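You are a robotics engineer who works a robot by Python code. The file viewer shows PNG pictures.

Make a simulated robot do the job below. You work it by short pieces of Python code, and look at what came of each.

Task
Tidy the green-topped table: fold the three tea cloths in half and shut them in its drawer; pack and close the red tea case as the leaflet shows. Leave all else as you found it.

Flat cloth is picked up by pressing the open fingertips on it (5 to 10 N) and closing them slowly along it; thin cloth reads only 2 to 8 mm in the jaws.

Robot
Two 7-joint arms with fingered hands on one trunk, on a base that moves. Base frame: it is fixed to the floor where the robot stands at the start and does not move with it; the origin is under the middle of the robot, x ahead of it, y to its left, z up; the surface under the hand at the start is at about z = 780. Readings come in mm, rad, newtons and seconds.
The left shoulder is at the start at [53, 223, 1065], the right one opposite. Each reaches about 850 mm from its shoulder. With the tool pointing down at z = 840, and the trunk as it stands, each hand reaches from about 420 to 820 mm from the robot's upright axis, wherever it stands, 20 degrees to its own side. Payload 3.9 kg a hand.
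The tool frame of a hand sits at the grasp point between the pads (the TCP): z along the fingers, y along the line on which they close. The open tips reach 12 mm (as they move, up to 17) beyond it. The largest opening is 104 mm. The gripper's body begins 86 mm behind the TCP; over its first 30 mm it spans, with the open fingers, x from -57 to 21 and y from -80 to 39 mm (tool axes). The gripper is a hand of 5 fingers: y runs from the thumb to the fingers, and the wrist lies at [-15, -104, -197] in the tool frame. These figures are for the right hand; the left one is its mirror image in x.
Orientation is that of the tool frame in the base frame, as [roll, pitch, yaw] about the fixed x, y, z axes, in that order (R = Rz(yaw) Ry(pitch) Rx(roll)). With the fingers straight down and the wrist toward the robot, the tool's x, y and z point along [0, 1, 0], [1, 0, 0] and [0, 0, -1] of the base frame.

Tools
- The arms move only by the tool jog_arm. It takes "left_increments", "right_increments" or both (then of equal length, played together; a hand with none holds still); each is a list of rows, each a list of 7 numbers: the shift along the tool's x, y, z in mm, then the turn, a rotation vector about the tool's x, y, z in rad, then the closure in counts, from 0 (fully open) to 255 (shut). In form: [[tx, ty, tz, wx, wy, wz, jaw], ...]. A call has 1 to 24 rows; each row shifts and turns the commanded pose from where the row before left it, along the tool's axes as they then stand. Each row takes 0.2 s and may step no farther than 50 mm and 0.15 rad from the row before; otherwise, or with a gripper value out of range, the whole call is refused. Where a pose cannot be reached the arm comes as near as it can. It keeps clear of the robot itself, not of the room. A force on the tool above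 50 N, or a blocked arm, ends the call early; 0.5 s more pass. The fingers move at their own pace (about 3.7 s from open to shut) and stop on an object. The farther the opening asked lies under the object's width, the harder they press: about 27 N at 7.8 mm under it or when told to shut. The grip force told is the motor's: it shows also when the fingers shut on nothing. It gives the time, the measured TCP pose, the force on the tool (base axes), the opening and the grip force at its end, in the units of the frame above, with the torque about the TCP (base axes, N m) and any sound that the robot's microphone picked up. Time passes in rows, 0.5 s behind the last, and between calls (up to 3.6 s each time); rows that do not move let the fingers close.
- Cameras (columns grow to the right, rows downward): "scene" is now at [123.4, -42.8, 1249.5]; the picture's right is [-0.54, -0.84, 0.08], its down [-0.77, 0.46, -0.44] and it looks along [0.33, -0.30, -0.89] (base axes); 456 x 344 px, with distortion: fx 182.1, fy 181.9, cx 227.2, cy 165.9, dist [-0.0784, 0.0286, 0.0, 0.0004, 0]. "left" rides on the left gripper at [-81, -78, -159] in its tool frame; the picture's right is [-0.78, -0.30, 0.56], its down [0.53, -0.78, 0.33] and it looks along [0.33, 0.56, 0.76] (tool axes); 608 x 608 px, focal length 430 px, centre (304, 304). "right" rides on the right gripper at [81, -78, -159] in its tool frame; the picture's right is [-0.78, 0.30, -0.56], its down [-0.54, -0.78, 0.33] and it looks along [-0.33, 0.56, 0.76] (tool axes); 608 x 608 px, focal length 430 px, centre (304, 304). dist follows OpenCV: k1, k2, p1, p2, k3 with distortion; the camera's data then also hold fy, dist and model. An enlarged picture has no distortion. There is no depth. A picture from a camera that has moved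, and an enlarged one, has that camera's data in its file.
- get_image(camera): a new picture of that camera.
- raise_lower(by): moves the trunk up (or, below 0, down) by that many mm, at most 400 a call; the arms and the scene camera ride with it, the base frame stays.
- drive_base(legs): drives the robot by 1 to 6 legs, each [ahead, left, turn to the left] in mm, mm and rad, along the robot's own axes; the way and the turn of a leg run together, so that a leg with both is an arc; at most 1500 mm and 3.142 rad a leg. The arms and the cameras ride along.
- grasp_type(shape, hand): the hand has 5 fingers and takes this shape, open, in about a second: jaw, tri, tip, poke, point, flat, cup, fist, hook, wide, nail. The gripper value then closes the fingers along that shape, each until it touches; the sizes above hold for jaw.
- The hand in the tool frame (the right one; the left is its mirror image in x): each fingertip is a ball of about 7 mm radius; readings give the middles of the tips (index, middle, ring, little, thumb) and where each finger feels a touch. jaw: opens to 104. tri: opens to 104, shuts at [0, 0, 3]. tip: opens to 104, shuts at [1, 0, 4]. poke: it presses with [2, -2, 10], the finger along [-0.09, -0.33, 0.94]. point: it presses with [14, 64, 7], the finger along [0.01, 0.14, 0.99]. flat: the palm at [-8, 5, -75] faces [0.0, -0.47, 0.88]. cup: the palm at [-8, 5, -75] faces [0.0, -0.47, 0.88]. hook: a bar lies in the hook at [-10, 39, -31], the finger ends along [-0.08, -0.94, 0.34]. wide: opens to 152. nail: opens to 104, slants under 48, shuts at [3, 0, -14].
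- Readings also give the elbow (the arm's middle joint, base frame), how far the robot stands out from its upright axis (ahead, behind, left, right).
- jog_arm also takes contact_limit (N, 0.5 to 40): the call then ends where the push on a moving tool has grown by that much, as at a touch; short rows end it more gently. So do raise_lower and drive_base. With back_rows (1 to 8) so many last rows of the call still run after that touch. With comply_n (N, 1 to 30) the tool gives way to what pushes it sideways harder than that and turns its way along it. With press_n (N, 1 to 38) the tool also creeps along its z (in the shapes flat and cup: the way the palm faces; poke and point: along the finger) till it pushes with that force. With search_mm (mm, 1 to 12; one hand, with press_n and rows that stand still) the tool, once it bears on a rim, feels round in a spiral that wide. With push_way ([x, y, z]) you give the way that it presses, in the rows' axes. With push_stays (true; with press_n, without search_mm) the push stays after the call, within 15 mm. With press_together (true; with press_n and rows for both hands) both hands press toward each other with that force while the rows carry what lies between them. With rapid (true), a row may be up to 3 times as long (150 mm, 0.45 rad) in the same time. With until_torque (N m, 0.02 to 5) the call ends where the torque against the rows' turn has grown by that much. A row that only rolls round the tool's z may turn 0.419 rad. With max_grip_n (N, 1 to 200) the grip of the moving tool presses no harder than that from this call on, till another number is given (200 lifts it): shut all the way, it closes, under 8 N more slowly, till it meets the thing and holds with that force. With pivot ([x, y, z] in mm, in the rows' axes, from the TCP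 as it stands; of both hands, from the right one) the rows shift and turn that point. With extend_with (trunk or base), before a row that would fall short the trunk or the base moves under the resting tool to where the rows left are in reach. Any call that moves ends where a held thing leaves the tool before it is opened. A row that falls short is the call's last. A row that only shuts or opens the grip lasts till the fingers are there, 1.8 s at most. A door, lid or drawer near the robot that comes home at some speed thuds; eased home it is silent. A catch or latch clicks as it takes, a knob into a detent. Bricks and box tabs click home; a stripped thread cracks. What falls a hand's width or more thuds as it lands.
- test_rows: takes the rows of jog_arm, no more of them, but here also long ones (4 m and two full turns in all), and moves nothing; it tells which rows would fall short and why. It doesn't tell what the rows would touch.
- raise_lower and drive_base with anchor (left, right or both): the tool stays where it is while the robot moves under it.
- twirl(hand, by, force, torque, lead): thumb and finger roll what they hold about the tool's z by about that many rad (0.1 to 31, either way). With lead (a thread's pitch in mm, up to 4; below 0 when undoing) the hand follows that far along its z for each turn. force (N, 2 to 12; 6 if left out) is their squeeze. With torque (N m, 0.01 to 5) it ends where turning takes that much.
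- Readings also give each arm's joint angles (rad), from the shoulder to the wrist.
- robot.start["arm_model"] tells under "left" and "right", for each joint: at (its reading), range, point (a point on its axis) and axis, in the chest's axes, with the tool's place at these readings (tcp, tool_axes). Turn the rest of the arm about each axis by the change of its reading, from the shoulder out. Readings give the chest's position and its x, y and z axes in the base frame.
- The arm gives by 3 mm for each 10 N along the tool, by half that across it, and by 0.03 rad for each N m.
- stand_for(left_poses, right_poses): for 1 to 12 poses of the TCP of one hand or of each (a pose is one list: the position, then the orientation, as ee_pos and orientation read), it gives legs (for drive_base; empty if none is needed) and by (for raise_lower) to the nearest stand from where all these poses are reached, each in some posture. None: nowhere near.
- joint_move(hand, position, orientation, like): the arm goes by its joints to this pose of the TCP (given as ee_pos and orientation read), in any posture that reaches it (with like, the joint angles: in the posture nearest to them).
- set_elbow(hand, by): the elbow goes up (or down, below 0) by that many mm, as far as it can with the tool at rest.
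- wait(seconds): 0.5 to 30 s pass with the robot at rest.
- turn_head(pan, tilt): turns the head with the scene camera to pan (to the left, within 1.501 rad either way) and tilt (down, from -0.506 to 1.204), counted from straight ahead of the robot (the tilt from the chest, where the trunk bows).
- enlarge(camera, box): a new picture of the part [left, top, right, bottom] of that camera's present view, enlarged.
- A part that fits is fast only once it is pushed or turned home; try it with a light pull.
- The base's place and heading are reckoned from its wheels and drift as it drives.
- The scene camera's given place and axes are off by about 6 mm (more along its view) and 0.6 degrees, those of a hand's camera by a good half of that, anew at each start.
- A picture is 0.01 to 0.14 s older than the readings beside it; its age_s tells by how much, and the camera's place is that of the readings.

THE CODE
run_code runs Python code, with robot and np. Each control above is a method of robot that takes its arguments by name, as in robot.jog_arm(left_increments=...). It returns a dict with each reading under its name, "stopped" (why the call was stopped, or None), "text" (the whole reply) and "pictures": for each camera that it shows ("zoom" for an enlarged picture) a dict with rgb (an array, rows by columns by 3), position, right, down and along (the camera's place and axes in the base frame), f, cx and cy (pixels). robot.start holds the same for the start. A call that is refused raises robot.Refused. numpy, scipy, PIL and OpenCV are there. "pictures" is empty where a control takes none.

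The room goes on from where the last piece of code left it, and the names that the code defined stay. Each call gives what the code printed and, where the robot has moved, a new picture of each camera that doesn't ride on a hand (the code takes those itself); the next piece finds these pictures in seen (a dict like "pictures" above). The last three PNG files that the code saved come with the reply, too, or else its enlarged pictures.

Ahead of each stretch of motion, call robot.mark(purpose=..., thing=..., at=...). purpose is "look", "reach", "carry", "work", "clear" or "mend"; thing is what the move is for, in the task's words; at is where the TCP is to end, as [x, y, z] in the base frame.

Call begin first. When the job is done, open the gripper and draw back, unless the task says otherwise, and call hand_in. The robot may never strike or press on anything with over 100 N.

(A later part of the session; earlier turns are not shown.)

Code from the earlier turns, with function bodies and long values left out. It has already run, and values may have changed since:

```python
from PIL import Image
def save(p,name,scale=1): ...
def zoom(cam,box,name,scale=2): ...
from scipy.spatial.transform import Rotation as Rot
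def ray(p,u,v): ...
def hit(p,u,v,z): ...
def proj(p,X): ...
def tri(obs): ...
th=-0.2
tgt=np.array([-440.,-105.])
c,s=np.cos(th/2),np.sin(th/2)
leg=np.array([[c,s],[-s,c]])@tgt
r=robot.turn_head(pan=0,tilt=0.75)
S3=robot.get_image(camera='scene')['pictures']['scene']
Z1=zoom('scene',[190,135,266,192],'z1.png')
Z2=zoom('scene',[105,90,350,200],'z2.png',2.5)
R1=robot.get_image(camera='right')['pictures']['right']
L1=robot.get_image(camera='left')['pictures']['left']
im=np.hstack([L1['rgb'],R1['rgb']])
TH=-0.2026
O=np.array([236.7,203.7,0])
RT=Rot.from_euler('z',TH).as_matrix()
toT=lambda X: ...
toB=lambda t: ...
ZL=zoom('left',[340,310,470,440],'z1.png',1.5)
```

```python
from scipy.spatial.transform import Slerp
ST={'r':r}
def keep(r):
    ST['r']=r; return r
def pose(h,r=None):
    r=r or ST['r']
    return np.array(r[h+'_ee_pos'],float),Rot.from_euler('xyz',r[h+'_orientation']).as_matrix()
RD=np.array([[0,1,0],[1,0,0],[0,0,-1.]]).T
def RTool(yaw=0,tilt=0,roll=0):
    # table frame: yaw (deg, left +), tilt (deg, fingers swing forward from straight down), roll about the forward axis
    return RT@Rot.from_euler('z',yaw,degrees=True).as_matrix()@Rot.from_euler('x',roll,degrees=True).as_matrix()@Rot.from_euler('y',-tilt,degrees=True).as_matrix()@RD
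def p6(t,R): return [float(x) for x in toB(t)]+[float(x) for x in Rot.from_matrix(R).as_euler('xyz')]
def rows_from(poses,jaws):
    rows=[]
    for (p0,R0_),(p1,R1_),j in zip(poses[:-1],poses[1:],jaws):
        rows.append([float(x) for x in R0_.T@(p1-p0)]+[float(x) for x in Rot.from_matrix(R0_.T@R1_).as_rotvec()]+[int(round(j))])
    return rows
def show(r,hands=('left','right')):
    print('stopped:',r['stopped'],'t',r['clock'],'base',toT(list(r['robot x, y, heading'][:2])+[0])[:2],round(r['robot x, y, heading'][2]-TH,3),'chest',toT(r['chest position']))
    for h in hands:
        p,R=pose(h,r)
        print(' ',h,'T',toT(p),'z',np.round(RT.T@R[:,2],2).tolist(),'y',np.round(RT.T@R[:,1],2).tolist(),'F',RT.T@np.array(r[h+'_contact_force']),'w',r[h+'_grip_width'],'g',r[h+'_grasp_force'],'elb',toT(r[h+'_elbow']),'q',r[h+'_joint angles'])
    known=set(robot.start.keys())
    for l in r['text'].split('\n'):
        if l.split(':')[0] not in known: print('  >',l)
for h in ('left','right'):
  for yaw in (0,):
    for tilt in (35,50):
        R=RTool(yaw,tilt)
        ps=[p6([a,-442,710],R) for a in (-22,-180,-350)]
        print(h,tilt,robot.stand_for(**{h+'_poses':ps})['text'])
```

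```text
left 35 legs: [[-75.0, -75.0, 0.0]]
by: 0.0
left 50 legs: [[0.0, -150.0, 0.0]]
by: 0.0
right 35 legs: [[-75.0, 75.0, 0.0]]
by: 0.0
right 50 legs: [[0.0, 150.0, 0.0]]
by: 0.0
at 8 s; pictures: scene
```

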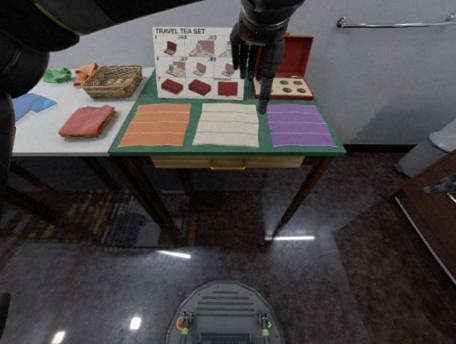

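```python
from scipy.optimize import least_squares
AM=robot.start['arm_model']
def fk(h,q):
    m=AM[h]; R=np.eye(3); t=np.zeros(3); pts=[]
    for i in range(7):
        ax=np.array(m['axis'][i]);ax=ax/np.linalg.norm(ax); p=np.array(m['point'][i])
        pts.append(R@p+t)
        Ri=Rot.from_rotvec(ax*(q[i]-m['at'][i])).as_matrix()
        t=R@(p-Ri@p)+t; R=R@Ri
    return R@np.array(m['tcp'])+t, R@np.array(m['tool_axes']).T, pts
def chest(r=None):
    r=r or ST['r']; return np.array(r['chest position'],float),np.array(r['chest axes'],float).T
def ik(h,pB,R,q0,ch=None,qref=None,w=3.0):
    cp,cR=ch or chest(); pl=cR.T@(pB-cp); Rl=cR.T@R
    lo,hi=np.array(AM[h]['range']).T
    qref=np.array(q0 if qref is None else qref)
    def f(q):
        p,Rr,_=fk(h,q); return np.r_[p-pl,300*Rot.from_matrix(Rr@Rl.T).as_rotvec(),w*(q-qref)]
    s=least_squares(f,np.clip(q0,lo+.031,hi-.031),bounds=(lo+.03,hi-.03))
    p,Rr,pts=fk(h,s.x)
    return s.x,np.linalg.norm(s.fun[:6]),[toT(cR@x+cp) for x in pts]
r=ST['r']
for h in ('left','right'):
    p,R,pts=fk(h,r[h+'_joint angles']);cp,cR=chest();print(cR@p+cp,r[h+'_ee_pos'],[toT(cR@x+cp) for x in pts])
def chest_at(a,b,yaw=0,dz=0):
    cp,cR=np.array([14.3,-4.7,1070.1+dz]),Rot.from_euler('y',0.1496).as_matrix()
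    Rz=Rot.from_euler('z',TH+yaw).as_matrix()
    return toB([a,b,0])+Rz@cp,Rz@cR
rng=np.random.default_rng(0)
def sols(h,t,R,ch,n=25):
    lo,hi=np.array(AM[h]['range']).T; out=[]
    for i in range(n):
        q,e,pts=ik(h,toB(t),R,rng.uniform(lo,hi),ch,w=0.3)
        if e<2: out.append((q,pts[3]))
    return out
for h,t,R,ch in [('left',[-22,-442,710],RTool(0,45),chest()),('left',[165,-340,790],RTool(-15,0),chest_at(-500,-440))]:
    print(h,t)
    for q,e in sorted(sols(h,t,R,ch),key=lambda x:x[1][2]): print(np.round(q,2).tolist(),e)
```

```text
[   8.4 -255.8 1092.6] [8.2, -258.2, 1091.0] [array([-551. , -286.6, 1064.7]), array([-551. , -217.1, 1064.8]), array([-465.2, -202.2, 1110.5]), array([-264.1, -187. , 1221.3]), array([-243.2, -279.3, 1249.7]), array([-235.8, -480.9, 1289.8]), array([-202.6, -481. , 1245.9])]
[-259.9 -570.   968.1] [-259.6, -572.0, 966.8] [array([-551. , -593.6, 1064.8]), array([-551. , -663.1, 1064.8]), array([-566.3, -747.7, 1017.1]), array([-590.5, -954.5,  918.9]), array([-536.2, -940.9, 1000.3]), array([-434.7, -872.8, 1165.6]), array([-401.7, -872.8, 1121.5])]
left [-22, -442, 710]
[0.21, -0.27, -0.39, 1.56, 1.97, 0.47, -2.2] [-514.3 -310.9  752.4]
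[0.17, -0.37, -0.28, 1.56, 1.97, 0.36, -2.31] [-525.6 -341.1  762. ]
[0.17, -0.37, -0.28, 1.56, 1.97, 0.36, -2.31] [-525.6 -341.1  762. ]
[0.17, -0.37, -0.28, 1.56, -1.18, -0.36, 0.83] [-525.5 -341.1  762. ]
[0.17, -0.37, -0.28, 1.56, -1.18, -0.36, 0.83] [-525.5 -341.1  762. ]
[0.64, 0.21, -1.11, 1.56, -0.87, -1.07, 1.45] [-391.4 -167.4  782.3]
[0.65, 0.22, -1.13, 1.56, 2.28, 1.09, -1.67] [-387.1 -164.8  785.2]
[0.93, 0.28, -1.51, 1.56, -0.66, -1.3, 1.7] [-324.4 -144.4  838.6]
[1.08, 0.28, -1.71, 1.56, -0.54, -1.38, 1.84] [-295.2 -146.   871.6]
[1.34, 0.2, -2.05, 1.56, 2.83, 1.5, -1.05] [-253.5 -169.5  934.5]
[1.4, 0.16, -2.14, 1.56, -0.24, -1.52, 2.17] [-245.  -180.6  951.5]
[1.53, 0.06, -2.34, 1.56, -0.08, -1.55, 2.34] [-231.9 -211.   987.9]
left [165, -340, 790]
[0.97, -0.37, 0.27, 1.3, -0.26, -1.43, -0.38] [-208.8 -333.7  869.2]
[1.51, 0.47, -1.47, 1.3, 1.0, -1.0, 0.69] [-151.2  -90.  1003.6]
[1.73, 0.45, -1.84, 1.3, 1.18, -0.81, 0.81] [-143.4  -94.1 1060.4]
[1.83, 0.41, -2.02, 1.3, 1.28, -0.71, 0.86] [-140.5 -103.8 1089.2]
[1.83, 0.41, -2.03, 1.3, -1.86, 0.71, -2.28] [-140.5 -104.  1090. ]
[1.93, 0.36, -2.2, 1.3, -1.76, 0.6, -2.23] [-138.8 -118.2 1116.1]
[1.93, 0.36, -2.21, 1.3, 1.38, -0.6, 0.91] [-138.7 -118.8 1116.7]
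[1.95, 0.35, -2.24, 1.3, 1.41, -0.58, 0.92] [-138.5 -122.4 1121.9]
at 8 s; pictures: none, as the robot has not moved
```

```python
for n,pts in dict(case=[(697,208),(966,212),(920,126),(683,128)],holes=[(829,149),(891,150),(842,184),(908,186)]).items():
    print(n,[toT(hit(Z2,u/2.5,v/2.5,810)) for u,v in pts])
for t,R in [([500,-750,860],RTool(0,0)),([500,-750,860],RTool(0,25)),([300,-650,790],RTool(0,0)),([165,-650,790],RTool(0,0)),([165,-650,790],RTool(0,15)),([-250,-650,690],RTool(0,0)),([-150,-650,690],RTool(0,0)),([-250,-442,690],RTool(40,0))]:
    print(t,robot.stand_for(right_poses=[p6(t,R)])['text'].replace('\n',' '))
def target_rows(h,t,R,jaw=0):
    return rows_from([pose(h),(toB(t),R)],[jaw])
print(robot.test_rows(right_increments=target_rows('right',[300,-650,790],RTool(0,0)))['text'])
print(robot.test_rows(left_increments=target_rows('left',[-90,-442,780],RTool(0,45)))['text'])
print(robot.test_rows(right_increments=target_rows('right',[-90,-442,780],RTool(0,45)))['text'])
```

```text
case [array([ 338.6, -575.8,  810. ]), array([ 329.8, -853.3,  810. ]), array([ 517.8, -856.2,  810. ]), array([ 514.1, -576.6,  810. ])]
holes [array([ 463.1, -738.1,  810. ]), array([ 460.5, -807.9,  810. ]), array([ 386.3, -736.8,  810. ]), array([ 381.8, -806.8,  810. ])]
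[500, -750, 860] legs: [[450.0, -75.0, 0.0]] by: 0.0
[500, -750, 860] legs: [[375.0, -75.0, 0.0]] by: 0.0
[300, -650, 790] legs: [[225.0, 0.0, 0.0]] by: -100.0
[165, -650, 790] legs: [[75.0, 0.0, 0.0]] by: -100.0
[165, -650, 790] legs: [[75.0, 0.0, 0.0]] by: 0.0
[-250, -650, 690] legs: [] by: 0.0
[-150, -650, 690] legs: [] by: 0.0
[-250, -442, 690] legs: [] by: 0.0
right hand would fall short: row 1 (row 1: joint 1, 2 at its end (1 is at the shoulder); short by 214.0 mm and 0.0 rad; no clear posture reaches the last pose from here; it does with the base 100.0 mm ahead and 0.0 to the left and the trunk moved by -150.0; with extend_with the robot looks for a place from which the rows are in reach)
right fingertips at the last pose, as now bent (base frame): [[458.0, -498.0, 789.0], [455.0, -515.0, 788.0], [452.0, -532.0, 792.0], [447.0, -546.0, 811.0], [342.0, -480.0, 790.0]]
every row is in reach
left fingertips at the last pose, as now bent (base frame): [[100.0, -225.0, 820.0], [105.0, -209.0, 820.0], [107.0, -191.0, 823.0], [94.0, -174.0, 835.0], [20.0, -202.0, 738.0]]
right hand would fall short: row 1 (row 1: joint 4 at its end (1 is at the shoulder); short by 481.0 mm and 0.733 rad; another posture of the arm reaches the last pose; with extend_with the robot looks for a place from which the rows are in reach)
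right fingertips at the last pose, as now bent (base frame): [[103.0, -213.0, 820.0], [101.0, -230.0, 820.0], [95.0, -246.0, 823.0], [77.0, -258.0, 835.0], [20.0, -202.0, 738.0]]
at 8 s; pictures: scene
```

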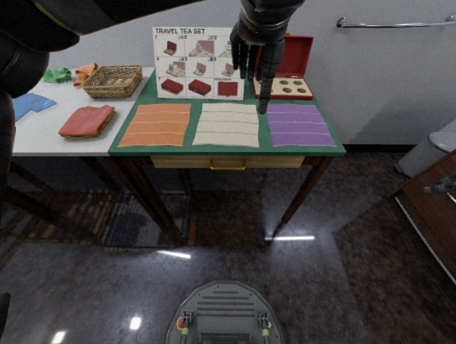

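```python
ch=chest_at(-625,-575)
q=np.array([0.5,0.4,-0.8,1.7,-0.6,-1.0,1.0])
for t in ([-110,-435,780],[-22,-435,710],[-150,-435,710],[-250,-435,710],[-350,-435,710]):
    q,e,pts=ik('left',toB(t),RTool(0,45),q,ch,w=1.0); print(t,np.round(q,2).tolist(),round(e,1),'elb',pts[3],'wr',pts[5])
    if t[0]==-110: qpre=q
q0=np.array(ST['r']['left_joint angles'])
for s in np.linspace(0,1,11):
    p,R,pts=fk('left',q0+(qpre-q0)*s); print(round(s,1),toT(ch[1]@p+ch[0]),np.round(RT.T@ch[1]@R[:,2],2))
```

```text
[-110, -435, 780] [0.29, 0.55, -0.72, 2.14, -0.68, -0.98, 1.14] 0.0 elb [-516.1 -194.9  782.9] wr [-323.3 -420.1  845.6]
[-22, -435, 710] [0.43, 0.42, -0.71, 1.69, -0.79, -0.72, 1.32] 0.0 elb [-473.6 -232.9  775.6] wr [-235.3 -420.1  775.6]
[-150, -435, 710] [0.1, 0.54, -0.73, 2.05, -0.97, -0.86, 1.36] 0.0 elb [-570.7 -199.2  775.1] wr [-363.3 -420.1  775.6]
[-250, -435, 710] [-0.16, 0.62, -0.79, 2.23, -1.23, -0.96, 1.48] 0.0 elb [-641.7 -176.2  797.7] wr [-463.3 -420.1  775.6]
[-350, -435, 710] [-0.39, 0.71, -0.93, 2.29, -1.56, -1.1, 1.65] 0.0 elb [-694.8 -153.8  835.6] wr [-563.3 -420.1  775.6]
0.0 [-151.9 -633.3 1092.7] [ 0. -0. -1.]
0.1 [-180.8 -699.7 1050.5] [-0.3 -0.4 -0.9]
0.2 [-212.6 -748.8 1046.2] [-0.4 -0.8 -0.5]
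0.3 [-226.5 -772.6 1068. ] [-0.4 -0.9  0. ]
0.4 [-213.  -768.5 1094.9] [-0.2 -0.9  0.4]
0.5 [-175.7 -739.  1106.2] [ 0.2 -0.7  0.7]
0.6 [-127.8 -690.4 1088.2] [ 0.6 -0.5  0.6]
0.7 [ -86.  -629.8 1038.1] [ 0.9 -0.2  0.3]
0.8 [ -64.3 -564.2  962. ] [ 1.  -0.1 -0.1]
0.9 [ -71.4 -498.3  871.6] [ 0.9 -0.  -0.4]
1.0 [-110. -435.  780.] [ 0.7 -0.  -0.7]
at 8 s; pictures: none, as the robot has not moved
```

```python
def base_T(r=None):
    r=r or ST['r']; x,y,h=r['robot x, y, heading']; return np.r_[toT([x,y,0])[:2],h-TH]
def drive_to(a,b,yaw=0,**kw):
    a0,b0,h0=base_T(); d=yaw-h0; m=h0+d/2; c,s=np.cos(m),np.sin(m)
    v=np.array([[c,s],[-s,c]])@np.array([a-a0,b-b0])
    if abs(d)>1e-3: v=v*(d/2)/np.sin(d/2)
    return keep(robot.drive_base(legs=[[float(v[0]),float(v[1]),float(d)]],**kw))
def jm(h,t,R,like=None):
    p=p6(t,R); kw={} if like is None else dict(like=[float(x) for x in like])
    return keep(robot.joint_move(hand=h,position=p[:3],orientation=p[3:],**kw))
def pic(c,name=None,scale=1):
    p=robot.get_image(camera=c)['pictures'][c]
    if name: save(p,name,scale)
    return p
robot.mark(purpose='reach',thing='drawer handle',at=toB([-22,-435,710]).tolist())
r=drive_to(-625,-575); show(r)
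r=jm('left',[-110,-435,780],RTool(0,45),qpre); show(r)
L2=pic('left','l.png',1.5); S4=pic('scene')
Z3=zoom('scene',[130,120,260,220],'z1.png')
```

```text
stopped: None t 10.5 base [-625.6 -577.7] -0.004 chest [-609.9 -579.7 1070.1]
  left T [-151.1 -636.8 1091.1] z [0.0, 0.0, -1.0] y [1.0, -0.0, 0.0] F [-0.1  0.1  0.1] w 103.7 g 0.0 elb [-283.  -325.3 1221. ] q [2.21, 0.152, -1.415, 1.599, -1.723, 1.705, -1.717]
  right T [-351.4 -997.6  967. ] z [-0.0, 0.0, -1.0] y [1.0, -0.0, -0.0] F [0.3 0.4 0. ] w 103.7 g 0.0 elb [ -612.4 -1092.3   919. ] q [-0.161, 1.037, 1.222, 2.424, 1.517, -1.925, 0.363]
stopped: None t 14.8 base [-625.6 -577.7] -0.004 chest [-610.8 -578.9 1069.9]
  left T [-110.4 -435.1  779.4] z [0.71, 0.0, -0.71] y [0.71, -0.0, 0.71] F [-0.   0.1 -0.2] w 103.7 g 0.0 elb [-486.3 -165.9  809. ] q [0.417, 0.661, -0.885, 2.147, -0.689, -1.079, 1.295]
  right T [-352.2 -998.2  967.1] z [0.0, 0.0, -1.0] y [1.0, -0.0, 0.0] F [-0.1 -0.1  0.1] w 103.7 g 0.0 elb [ -612.4 -1092.3   918. ] q [-0.161, 1.033, 1.223, 2.421, 1.515, -1.925, 0.358]
at 15 s; pictures: scene, l.png, z1.png
```

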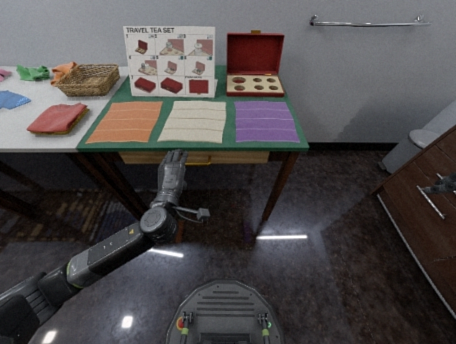

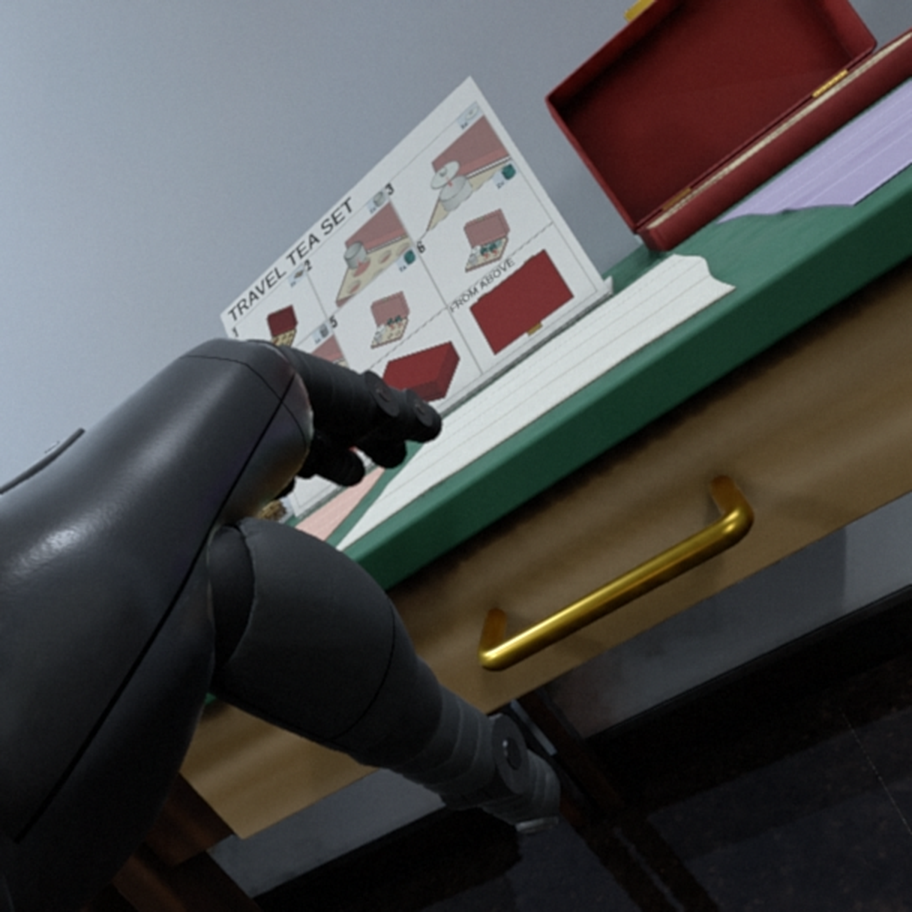

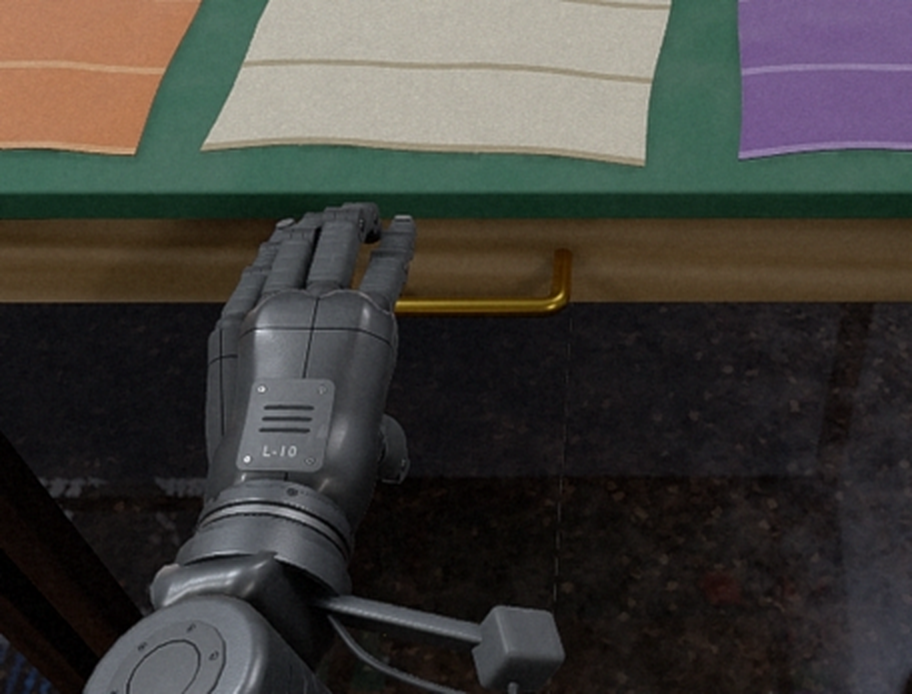

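```python
k=608/130*1.5
for a,b,c in [((491,657),(214,700),(258,405)),((740,522),(778,398),(650,405)),((496,617),(128,532),(261,312)),((724,486),(694,192),(646,312))]:
    X,e=tri([(L2,a[0]/1.5,a[1]/1.5),(ZL,b[0]/1.5,b[1]/1.5)]);X2,e2=tri([(L2,a[0]/1.5,a[1]/1.5),(Z1,c[0]/2,c[1]/2)]);print(toT(X),e,toT(X2),e2)
X,e=tri([(L2,740/1.5,522/1.5),(Z3,561/2,302/2)]);print(toT(X),e)
X,e=tri([(L2,735/1.5,288/1.5),(Z3,645/2,165/2)]);print('cloth corner',toT(X),e)
X,e=tri([(L2,735/1.5,288/1.5),(L1,455,295)]);print('cloth corner',toT(X),e)
print(toT(L2['position']))
```

```text
[ -24.  -377.6  709.1] [0.3, 0.3] [ -25.6 -380.2  710.8] [1.4, 1.4]
[ -25.7 -501.4  709.8] [2.4, 2.4] [ -24.2 -505.6  709.3] [2.0, 2.0]
[  14.6 -374.   708.3] [0.1, 0.1] [  12.3 -378.   710.9] [2.8, 2.8]
[  17.1 -504.5  707.4] [0.6, 0.6] [  15.9 -506.9  708.4] [1.9, 1.9]
[ -14.1 -506.5  703.1] [3.3, 3.3]
cloth corner [  23.2 -557.8  779.2] [2.9, 2.9]
cloth corner [  21.3 -554.2  780.3] [0.6, 0.6]
[-278.1 -516.3  835.3]
at 15 s; pictures: none, as the robot has not moved
```

```python
from scipy.interpolate import PchipInterpolator
JAW={'left':0,'right':0}
def path(h,wps,start=None):
    """wps: list of (T position, R or None, rows, jaw or None); smooth through the waypoints"""
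    p0,R0_=start or pose(h); ks=[0];P=[p0];Rs=[R0_];J=[];j=JAW[h]
    for t,R,n,jw in wps:
        ks.append(ks[-1]+n);P.append(P[-1] if t is None else toB(t));Rs.append(Rs[-1] if R is None else R)
        j=j if jw is None else jw; J+= [j]*n
    kk=np.arange(ks[-1]+1)
    PP=PchipInterpolator(ks,np.array(P))(kk) if len(ks)>2 else np.array([P[0]+(P[1]-P[0])*k/ks[-1] for k in kk])
    RR=Slerp(ks,Rot.from_matrix(np.array(Rs)))(kk).as_matrix()
    return rows_from(list(zip(PP,RR)),J)
def go(left=None,right=None,test=False,quiet=False,**kw):
    a={}
    if left: a['left_increments']=path('left',left)
    if right: a['right_increments']=path('right',right)
    if test:
        t=robot.test_rows(**a)['text']; print('\n'.join(l for l in t.split('\n') if 'fingertips at' not in l))
        for k,v in a.items(): v=np.array(v); print(k,len(v),np.linalg.norm(v[:,:3],axis=1).max().round(1),round(np.linalg.norm(v[:,3:6],axis=1).max(),3))
        return
    r=keep(robot.jog_arm(**a,**kw))
    for k,v in a.items(): JAW[k.split('_')[0]]=v[-1][6]
    if not quiet: show(r,[k.split('_')[0] for k in a])
    return r
def jw(mm): return int(round(255*(1-mm/104.)))
Rh=RTool(0,48)
r=go(left=[([-62,-448,742],Rh,10,jw(32)),([-22,-448,707],Rh,6,None)])
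L3=pic('left','l.png',1.5)
print(r['left_fingertips'])
```

```text
stopped: None t 18.5 base [-625.6 -577.7] -0.004 chest [-610.8 -579.1 1070.2]
  left T [ -22.  -448.6  707.2] z [0.74, -0.0, -0.67] y [0.67, 0.0, 0.74] F [-1.6 -0.1 -0.2] w 31.5 g 0.0 elb [-452.6 -220.3  790. ] q [0.511, 0.473, -0.888, 1.656, -0.908, -0.819, 1.545]
  > left_touch: [-, [11.3, 50.4, -17.9], -, -, -]
  > left joints allow a turn about the tool's z of: [2.094, -1.571]
[[-6.2, 22.3, 4.1], [10.5, 22.7, 4.6], [27.5, 23.9, -0.4], [43.1, 25.4, -12.5], [-0.6, -23.7, 2.9]]
at 19 s; pictures: scene, l.png
```

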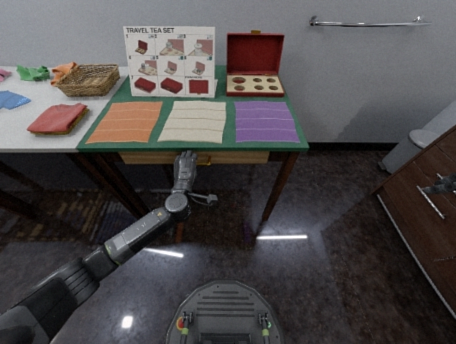

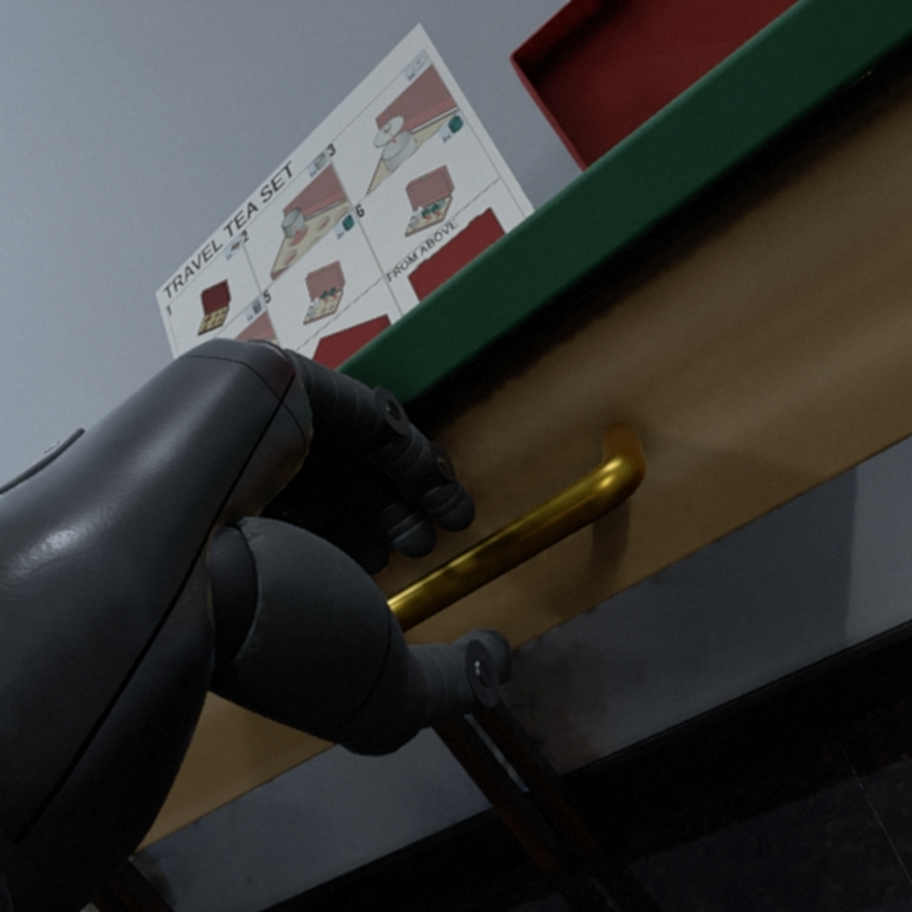

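```python
r=go(left=[(None,None,1,255)])
print(r['left_fingertips'])
robot.mark(purpose='work',thing='drawer',at=toB([-230,-448,707]).tolist())
p,R=pose('left'); t=toT(p)
r=go(left=[(t+[-6,0,0],None,3,255),(t+[-100,0,0],None,9,255),(t+[-194,0,0],None,9,255),(t+[-200,0,0],None,3,255)],comply_n=12)
Z=zoom('scene',[100,110,290,250],'z1.png',2.5)
```

```text
stopped: None t 20.5 base [-625.5 -577.7] -0.004 chest [-609.8 -579.  1070.1]
  left T [ -19.9 -447.4  705.1] z [0.74, 0.01, -0.67] y [0.67, -0.01, 0.74] F [3.9 0.4 0. ] w 1.8 g 27.4 elb [-450.7 -219.9  790. ] q [0.515, 0.473, -0.892, 1.649, -0.904, -0.819, 1.531]
  > left_mean force: [0.86, -0.4, -0.03]
  > left_touch: [[-7.9, 4.7, -2.8], [10.4, 0.7, -1.3], [26.6, 2.5, -2.0], [41.1, 2.8, -8.8], [-0.4, -6.5, -3.2]]
  > right_mean force: [-0.04, 0.07, 0.02]
  > left joints allow a turn about the tool's z of: [2.094, -1.571]
[[-6.4, 5.5, 3.8], [9.7, 5.8, 2.3], [27.9, 6.9, 1.1], [42.3, 4.9, -12.5], [-0.7, -9.1, 2.4]]
stopped: None t 25.6 base [-625.6 -577.7] -0.004 chest [-609.9 -579.4 1070.1]
  left T [-218.1 -449.8  704.3] z [0.74, 0.0, -0.67] y [0.67, -0.01, 0.74] F [10.1 -3.3 -0.3] w 1.3 g 26.8 elb [-591.5 -175.3  791. ] q [0.026, 0.627, -0.93, 2.126, -1.23, -1.038, 1.552]
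  > left_touch: [[-8.2, 5.3, -1.8], [9.8, 2.8, -0.1], [26.5, 4.1, -2.1], [41.2, 3.1, -10.3], [-2.3, -6.2, -3.3]]
  > left joints allow a turn about the tool's z of: [5.061, -1.396]
at 26 s; pictures: scene, z1.png
```

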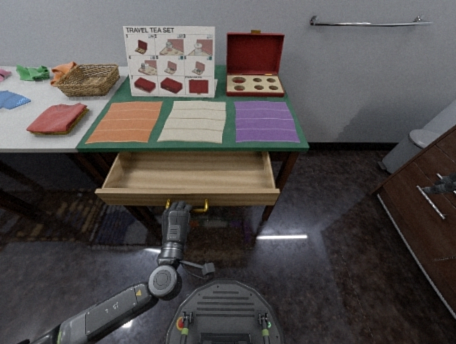

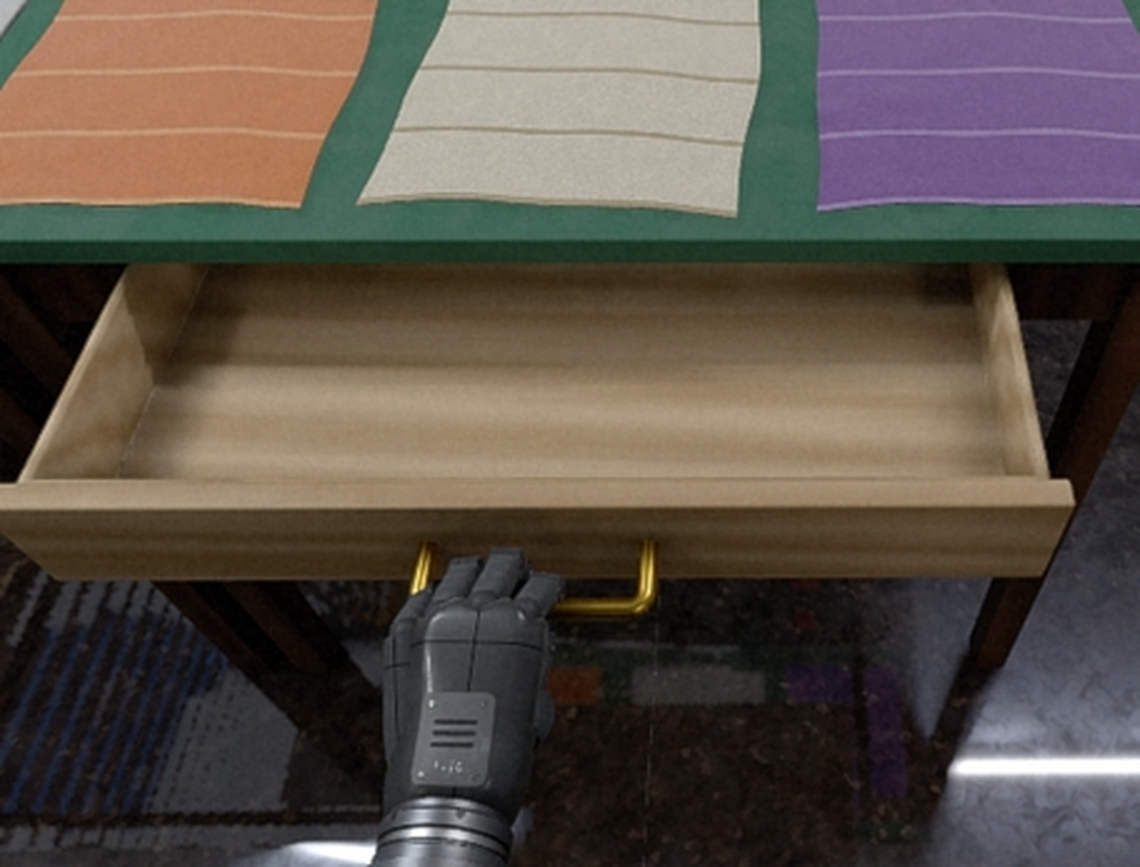

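```python
robot.mark(purpose='work',thing='drawer',at=toB([-340,-448,705]).tolist())
p,R=pose('left'); t=toT(p)
go(left=[(t+[-130,0,0],None,20,255)],test=True)
r=go(left=[(t+[-130,0,0],None,20,255)],contact_limit=12)
Z=zoom('scene',[80,120,290,280],'z1.png',2.5)
```

```text
every row is in reach
left_increments 20 6.5 0.0
stopped: stopped in row 19 (left hand): the force on the tool changed by as much as was asked; the commanded pose now lies on the row's line, as far along as the tool got t 31.1 base [-625.8 -577.6] -0.004 chest [-611.  -579.7 1069.7]
  left T [-330.6 -451.2  703.7] z [0.74, 0.0, -0.67] y [0.67, -0.02, 0.74] F [ 6.9 -5.  -0.2] w 1.6 g 26.7 elb [-657.3 -158.2  817. ] q [-0.229, 0.695, -1.052, 2.222, -1.55, -1.173, 1.653]
  > left_touch: [[-8.4, 6.1, -2.8], [10.3, 3.6, -0.1], [27.7, 4.2, -2.9], [41.0, 3.8, -10.0], [-3.0, -5.2, -4.3]]
  > left joints allow a turn about the tool's z of: [1.571, -0.175]
  > stopped in row 19 (left hand): the force on the tool changed by as much as was asked; the commanded pose now lies on the row's line, as far along as the tool got
at 31 s; pictures: scene, z1.png
```

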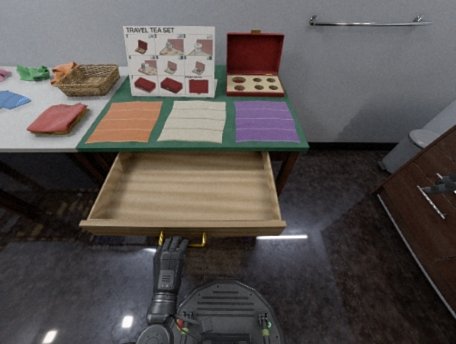

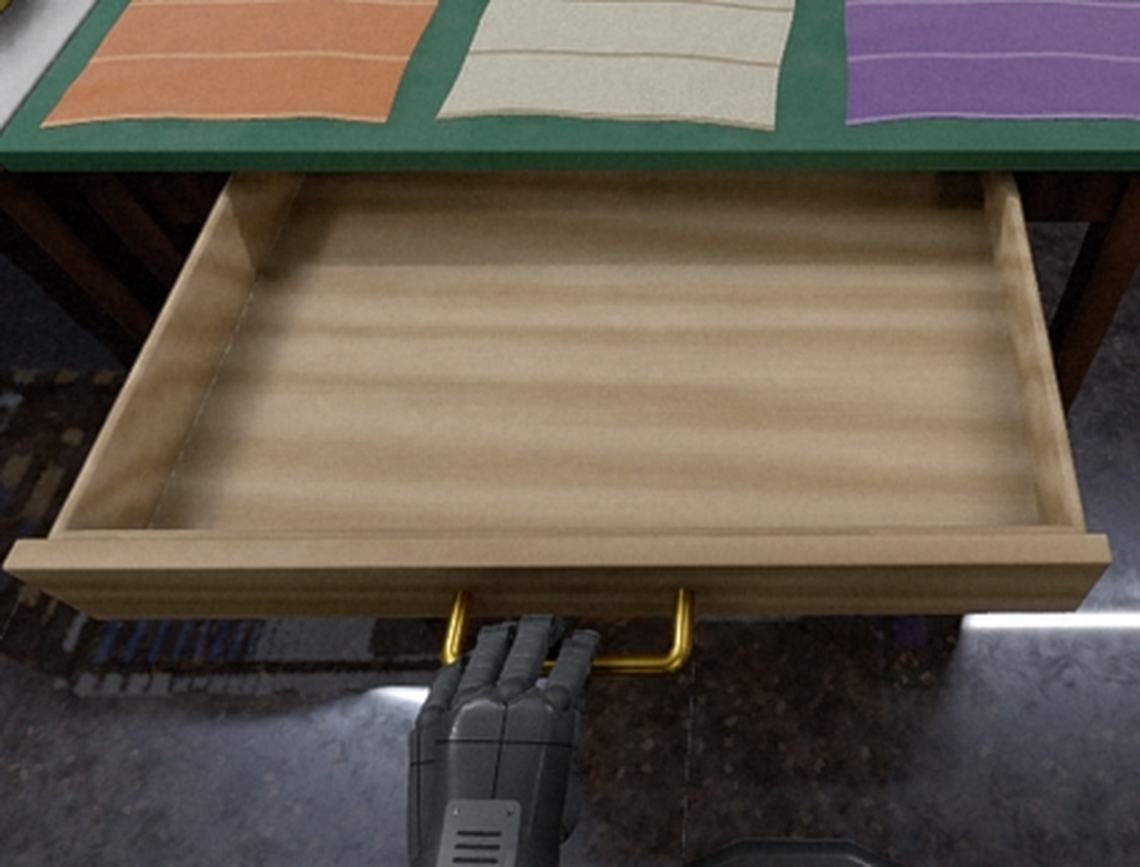

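```python
S5=pic('scene')
Z5=zoom('scene',[105,15,305,115],'z1.png',2.5)
robot.mark(purpose='look',thing='tea set parts',at=pose('left')[0].tolist())
keep(robot.turn_head(pan=-1.45,tilt=0.25)); S6=pic('scene','s1.png',2.5)
```

```text
at 33 s; pictures: scene, z1.png, s1.png
```

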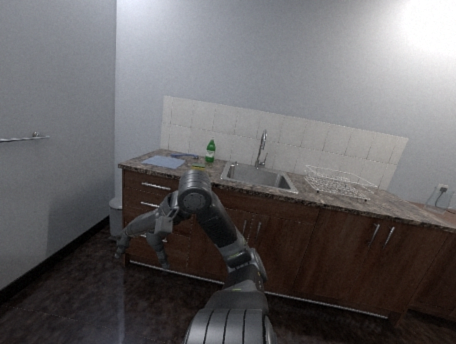

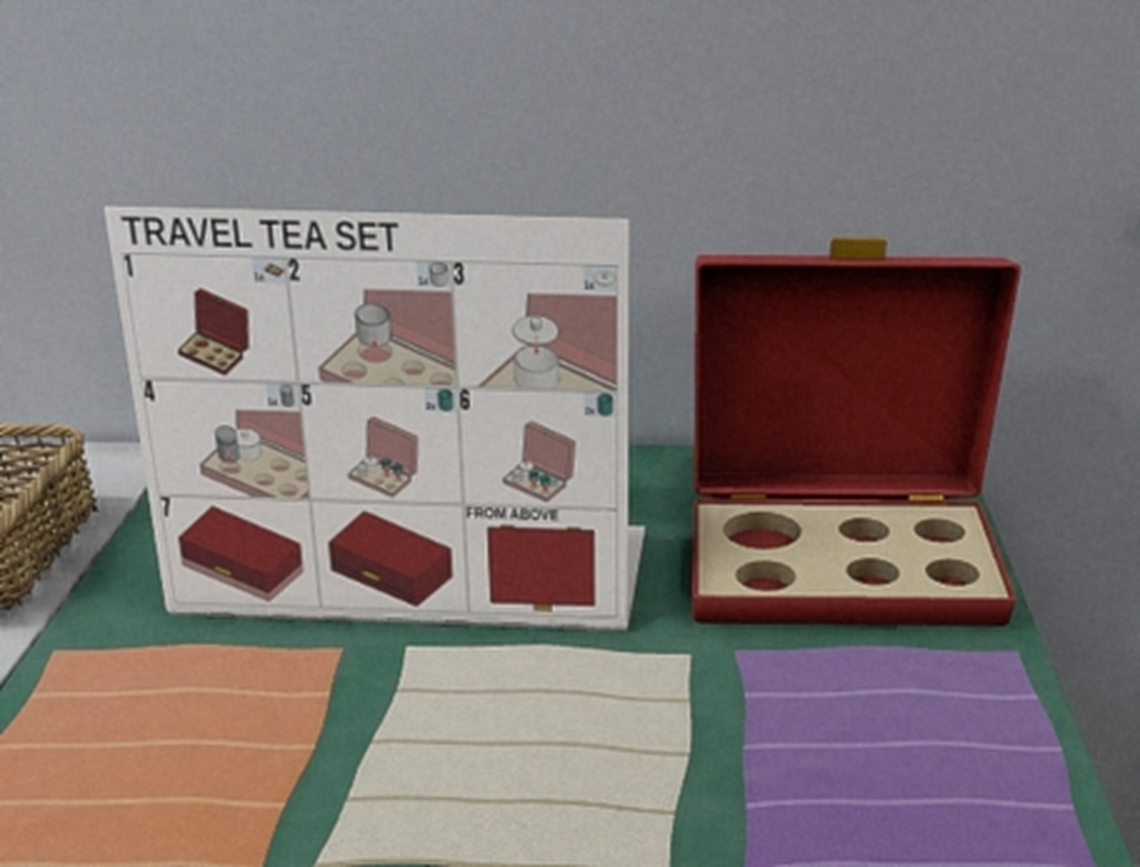

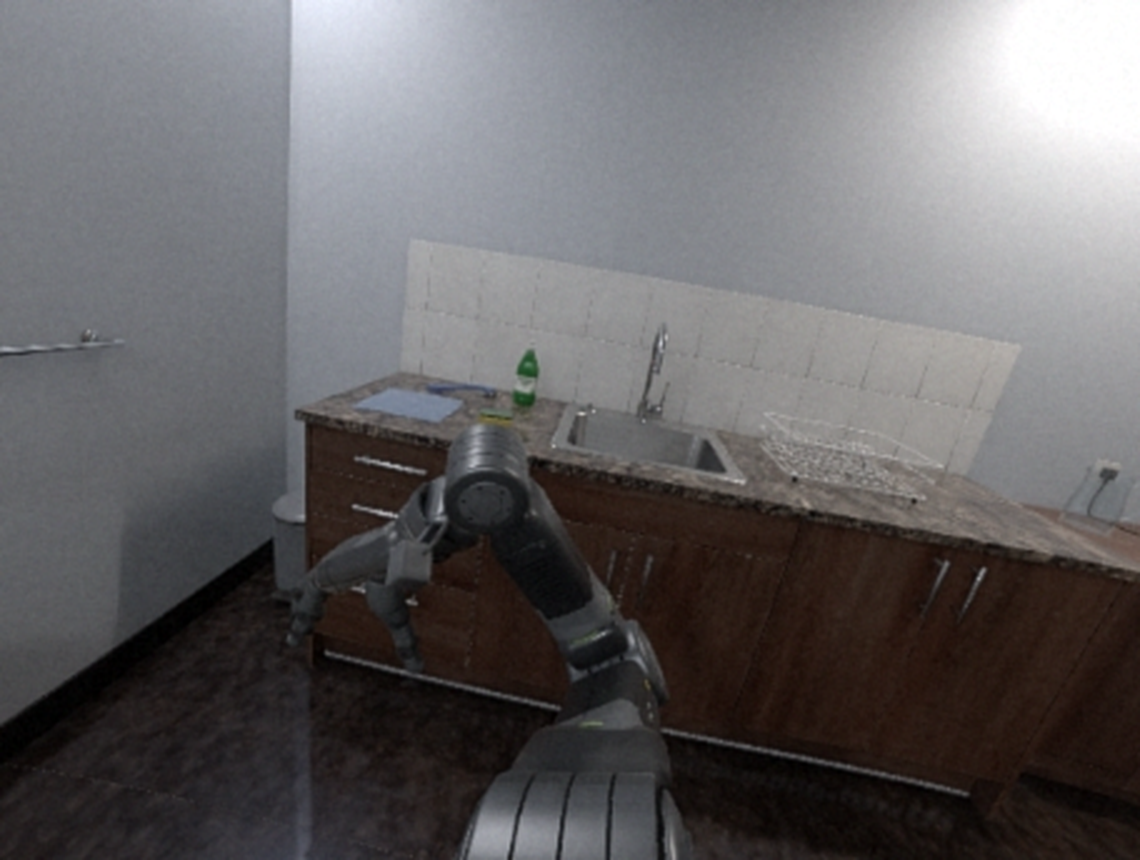

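```python
keep(robot.turn_head(pan=1.45,tilt=0.25)); S7=pic('scene','s1.png',2.5)
zoom('scene',[0,130,230,260],'z1.png',2.5)
zoom('scene',[200,130,456,290],'z2.png',2.5)
```

```text
at 36 s; pictures: scene, s1.png, z1.png, z2.png
```

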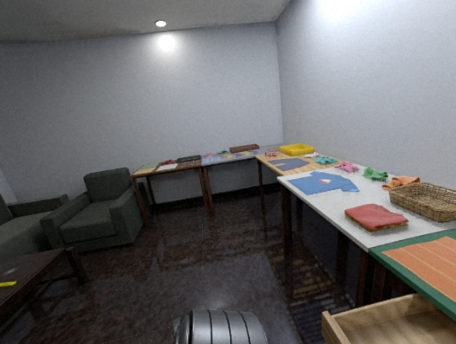

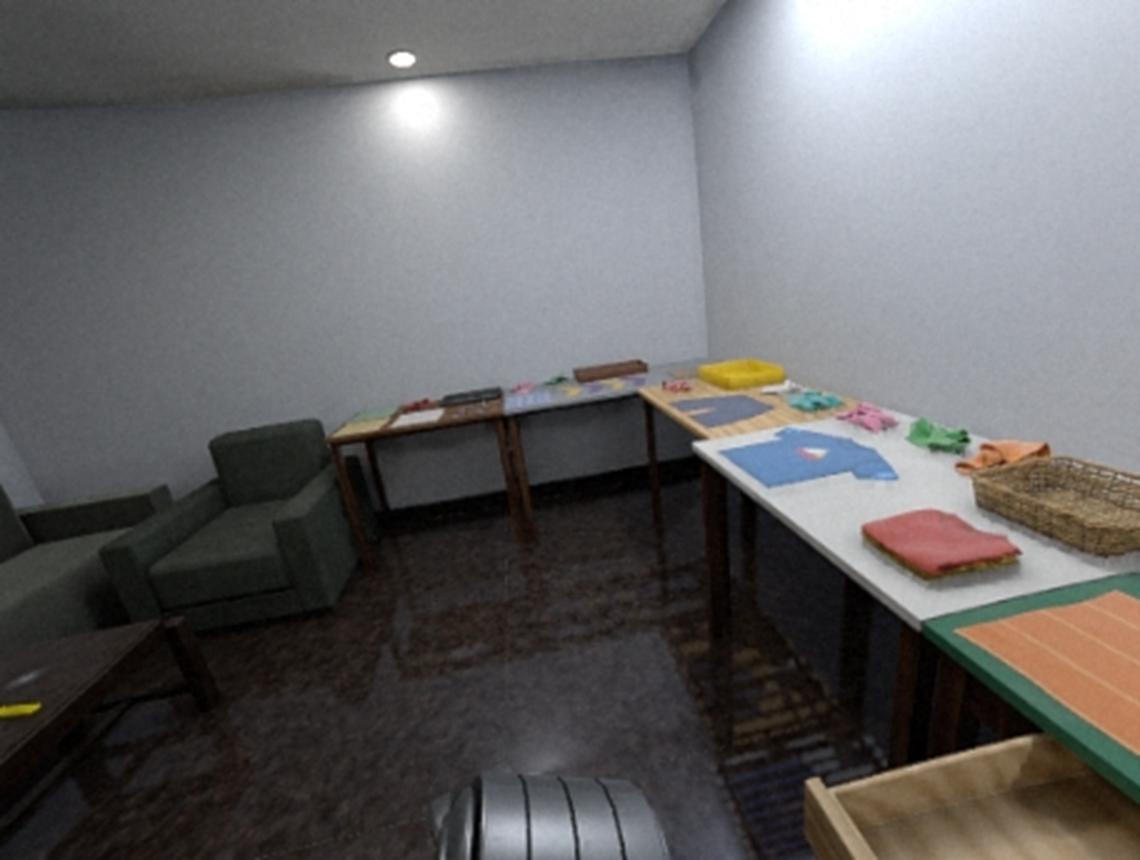

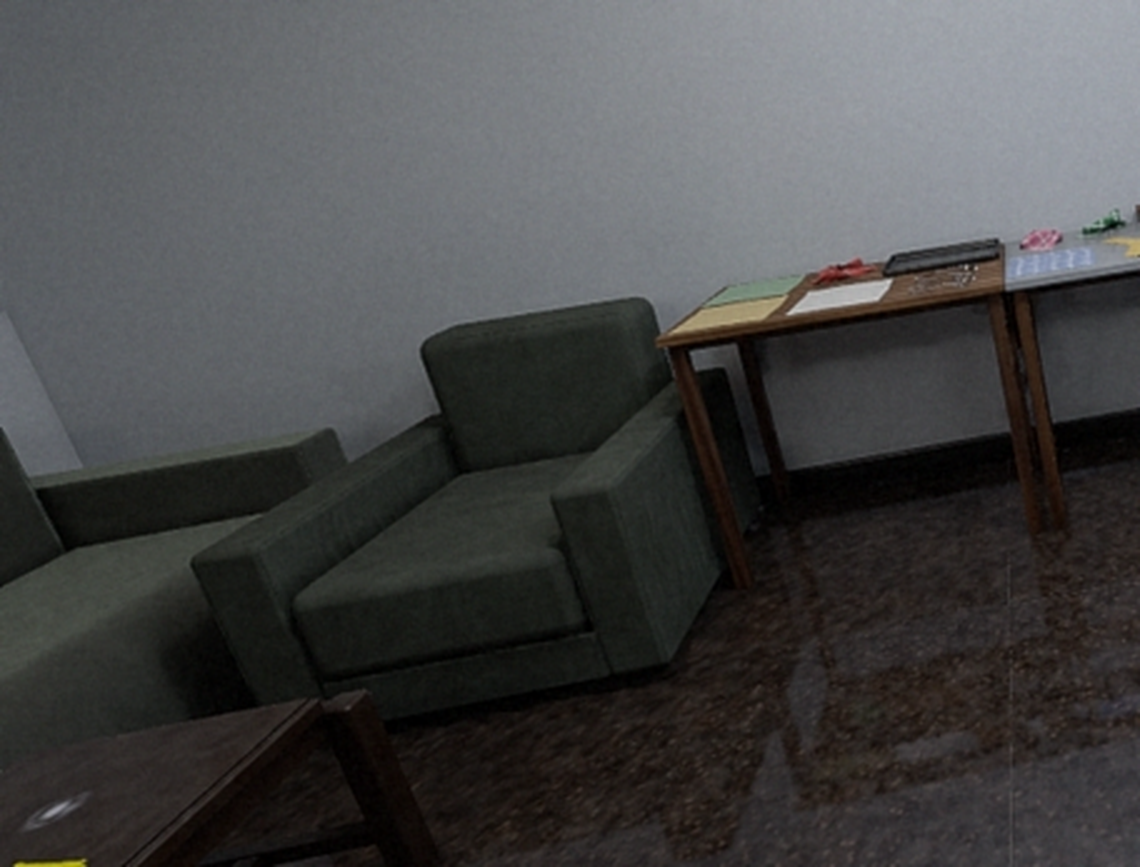

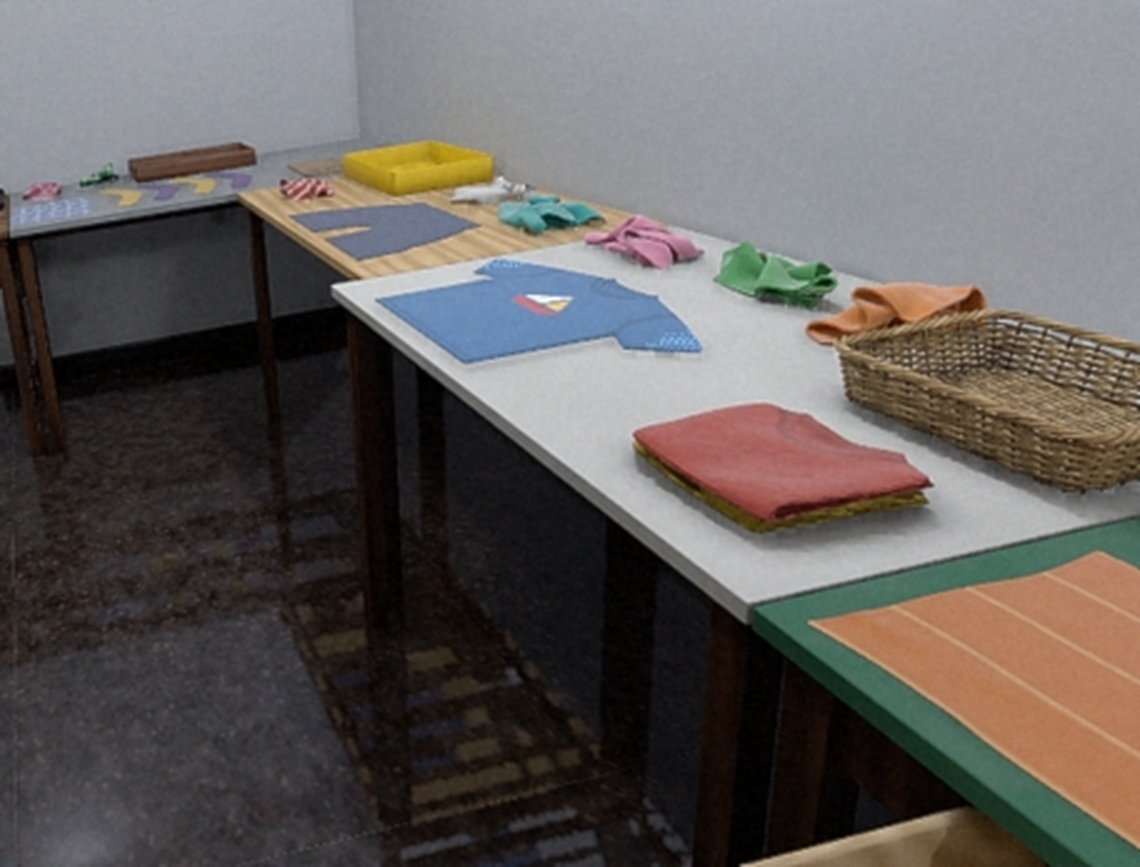

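```python
robot.mark(purpose='clear',thing='drawer handle',at=toB([-230,-470,900]).tolist())
keep(robot.turn_head(pan=0,tilt=0.85))
p,R=pose('left'); t=toT(p); print(t)
RL=RTool(-10,0,-4); RR_=RTool(10,0,4)
print(RT.T@RL[:,2],RT.T@RR_[:,2])
wl=[(None,None,6,jw(54)),(t+[-12,0,45],RTool(0,42),4,None),([-310,-455,840],RTool(-5,25),5,None),([-200,-470,900],RTool(-10,10,-4),6,None)]
go(left=wl,test=True)
ch=chest_at(-480,-660)
for h,q,bo,R in (('left',np.array([1.0,0.5,-0.9,1.6,0.5,-1.1,0.5]),95,RL),('right',np.array([1.0,0.5,0.9,1.6,-0.5,1.1,-0.5]),-95,RR_)):
    for t in ([165,-738+bo,850],[165,-738+bo,790],[165,-738+bo,940],[0,-585+bo,900],[-20,-585+bo,800],[-130,-585+bo,690]):
        q,e,pts=ik(h,toB(t),R,q,ch,w=1.0); print(h,t,np.round(q,2).tolist(),round(e,1),'elb',pts[3],'wr',pts[5])
```

```text
[-330.7 -452.   703.6]
[-0.  -0.1 -1. ] [-0.   0.1 -1. ]
left hand would fall short: row 11, 12, 13, 14, 15, 16, 17, 18, 19, 20, 21 (row 11: joint 4 at its end (1 is at the shoulder); short by 7.0 mm and 0.035 rad; another posture of the arm reaches the last pose; with extend_with the robot looks for a place from which the rows are in reach)
left_increments 21 25.1 0.062
left [165, -643, 850] [1.27, 0.18, -0.87, 1.34, 0.59, -1.44, 0.65] 0.0 elb [-129.1 -395.2  933.1] wr [  67.2 -596.6 1045.7]
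left [165, -643, 790] [1.17, 0.19, -0.91, 1.31, 0.54, -1.32, 0.66] 0.0 elb [-142.9 -393.4  905.9] wr [  67.2 -596.6  985.7]
left [165, -643, 940] [1.43, 0.15, -0.82, 1.32, 0.67, -1.58, 0.63] 0.0 elb [-110.6 -404.5  983.1] wr [  67.2 -596.6 1135.7]
left [0, -490, 900] [1.03, 0.71, -0.59, 2.17, 0.87, -1.75, 0.77] 0.0 elb [-219.5 -234.5  913.3] wr [ -97.8 -443.7 1095.7]
left [-20, -490, 800] [0.75, 0.79, -0.66, 2.22, 0.67, -1.51, 0.78] 0.0 elb [-277.9 -216.8  874.5] wr [-117.8 -443.7  995.7]
left [-130, -490, 690] [0.28, 0.93, -0.76, 2.4, 0.26, -1.25, 0.96] 0.0 elb [-384.5 -185.5  860.6] wr [-227.9 -443.7  885.7]
right [165, -833, 850] [0.95, -0.22, -0.08, 1.46, 2.83, 1.62, -2.97] 107.2 elb [-183.4 -814.4  856.7] wr [  57.6 -780.6 1037.4]
right [165, -833, 790] [0.84, -0.2, -0.08, 1.43, 2.83, 1.48, -2.97] 103.0 elb [-206.6 -819.2  830.9] wr [  56.8 -781.9  976. ]
right [165, -833, 940] [1.16, -0.24, -0.03, 1.42, 2.83, 1.79, -2.97] 111.8 elb [-146.9 -807.3  912.5] wr [  61.7 -782.2 1130.9]
right [0, -680, 900] [0.7, -0.37, -0.38, 2.03, 2.83, 1.98, -2.97] 31.5 elb [-251.3 -760.2  817.7] wr [-107.1 -704.1 1078.3]
right [-20, -680, 800] [0.44, -0.3, -0.43, 2.07, 2.83, 1.81, -2.97] 18.5 elb [-319.3 -780.8  773.3] wr [-126.  -708.7  995.2]
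right [-130, -680, 690] [-0.03, -0.09, -0.57, 2.24, 2.83, 1.49, -2.87] 0.0 elb [-466.9 -844.9  742. ] wr [-227.9 -726.4  885.7]
at 38 s; pictures: scene
```

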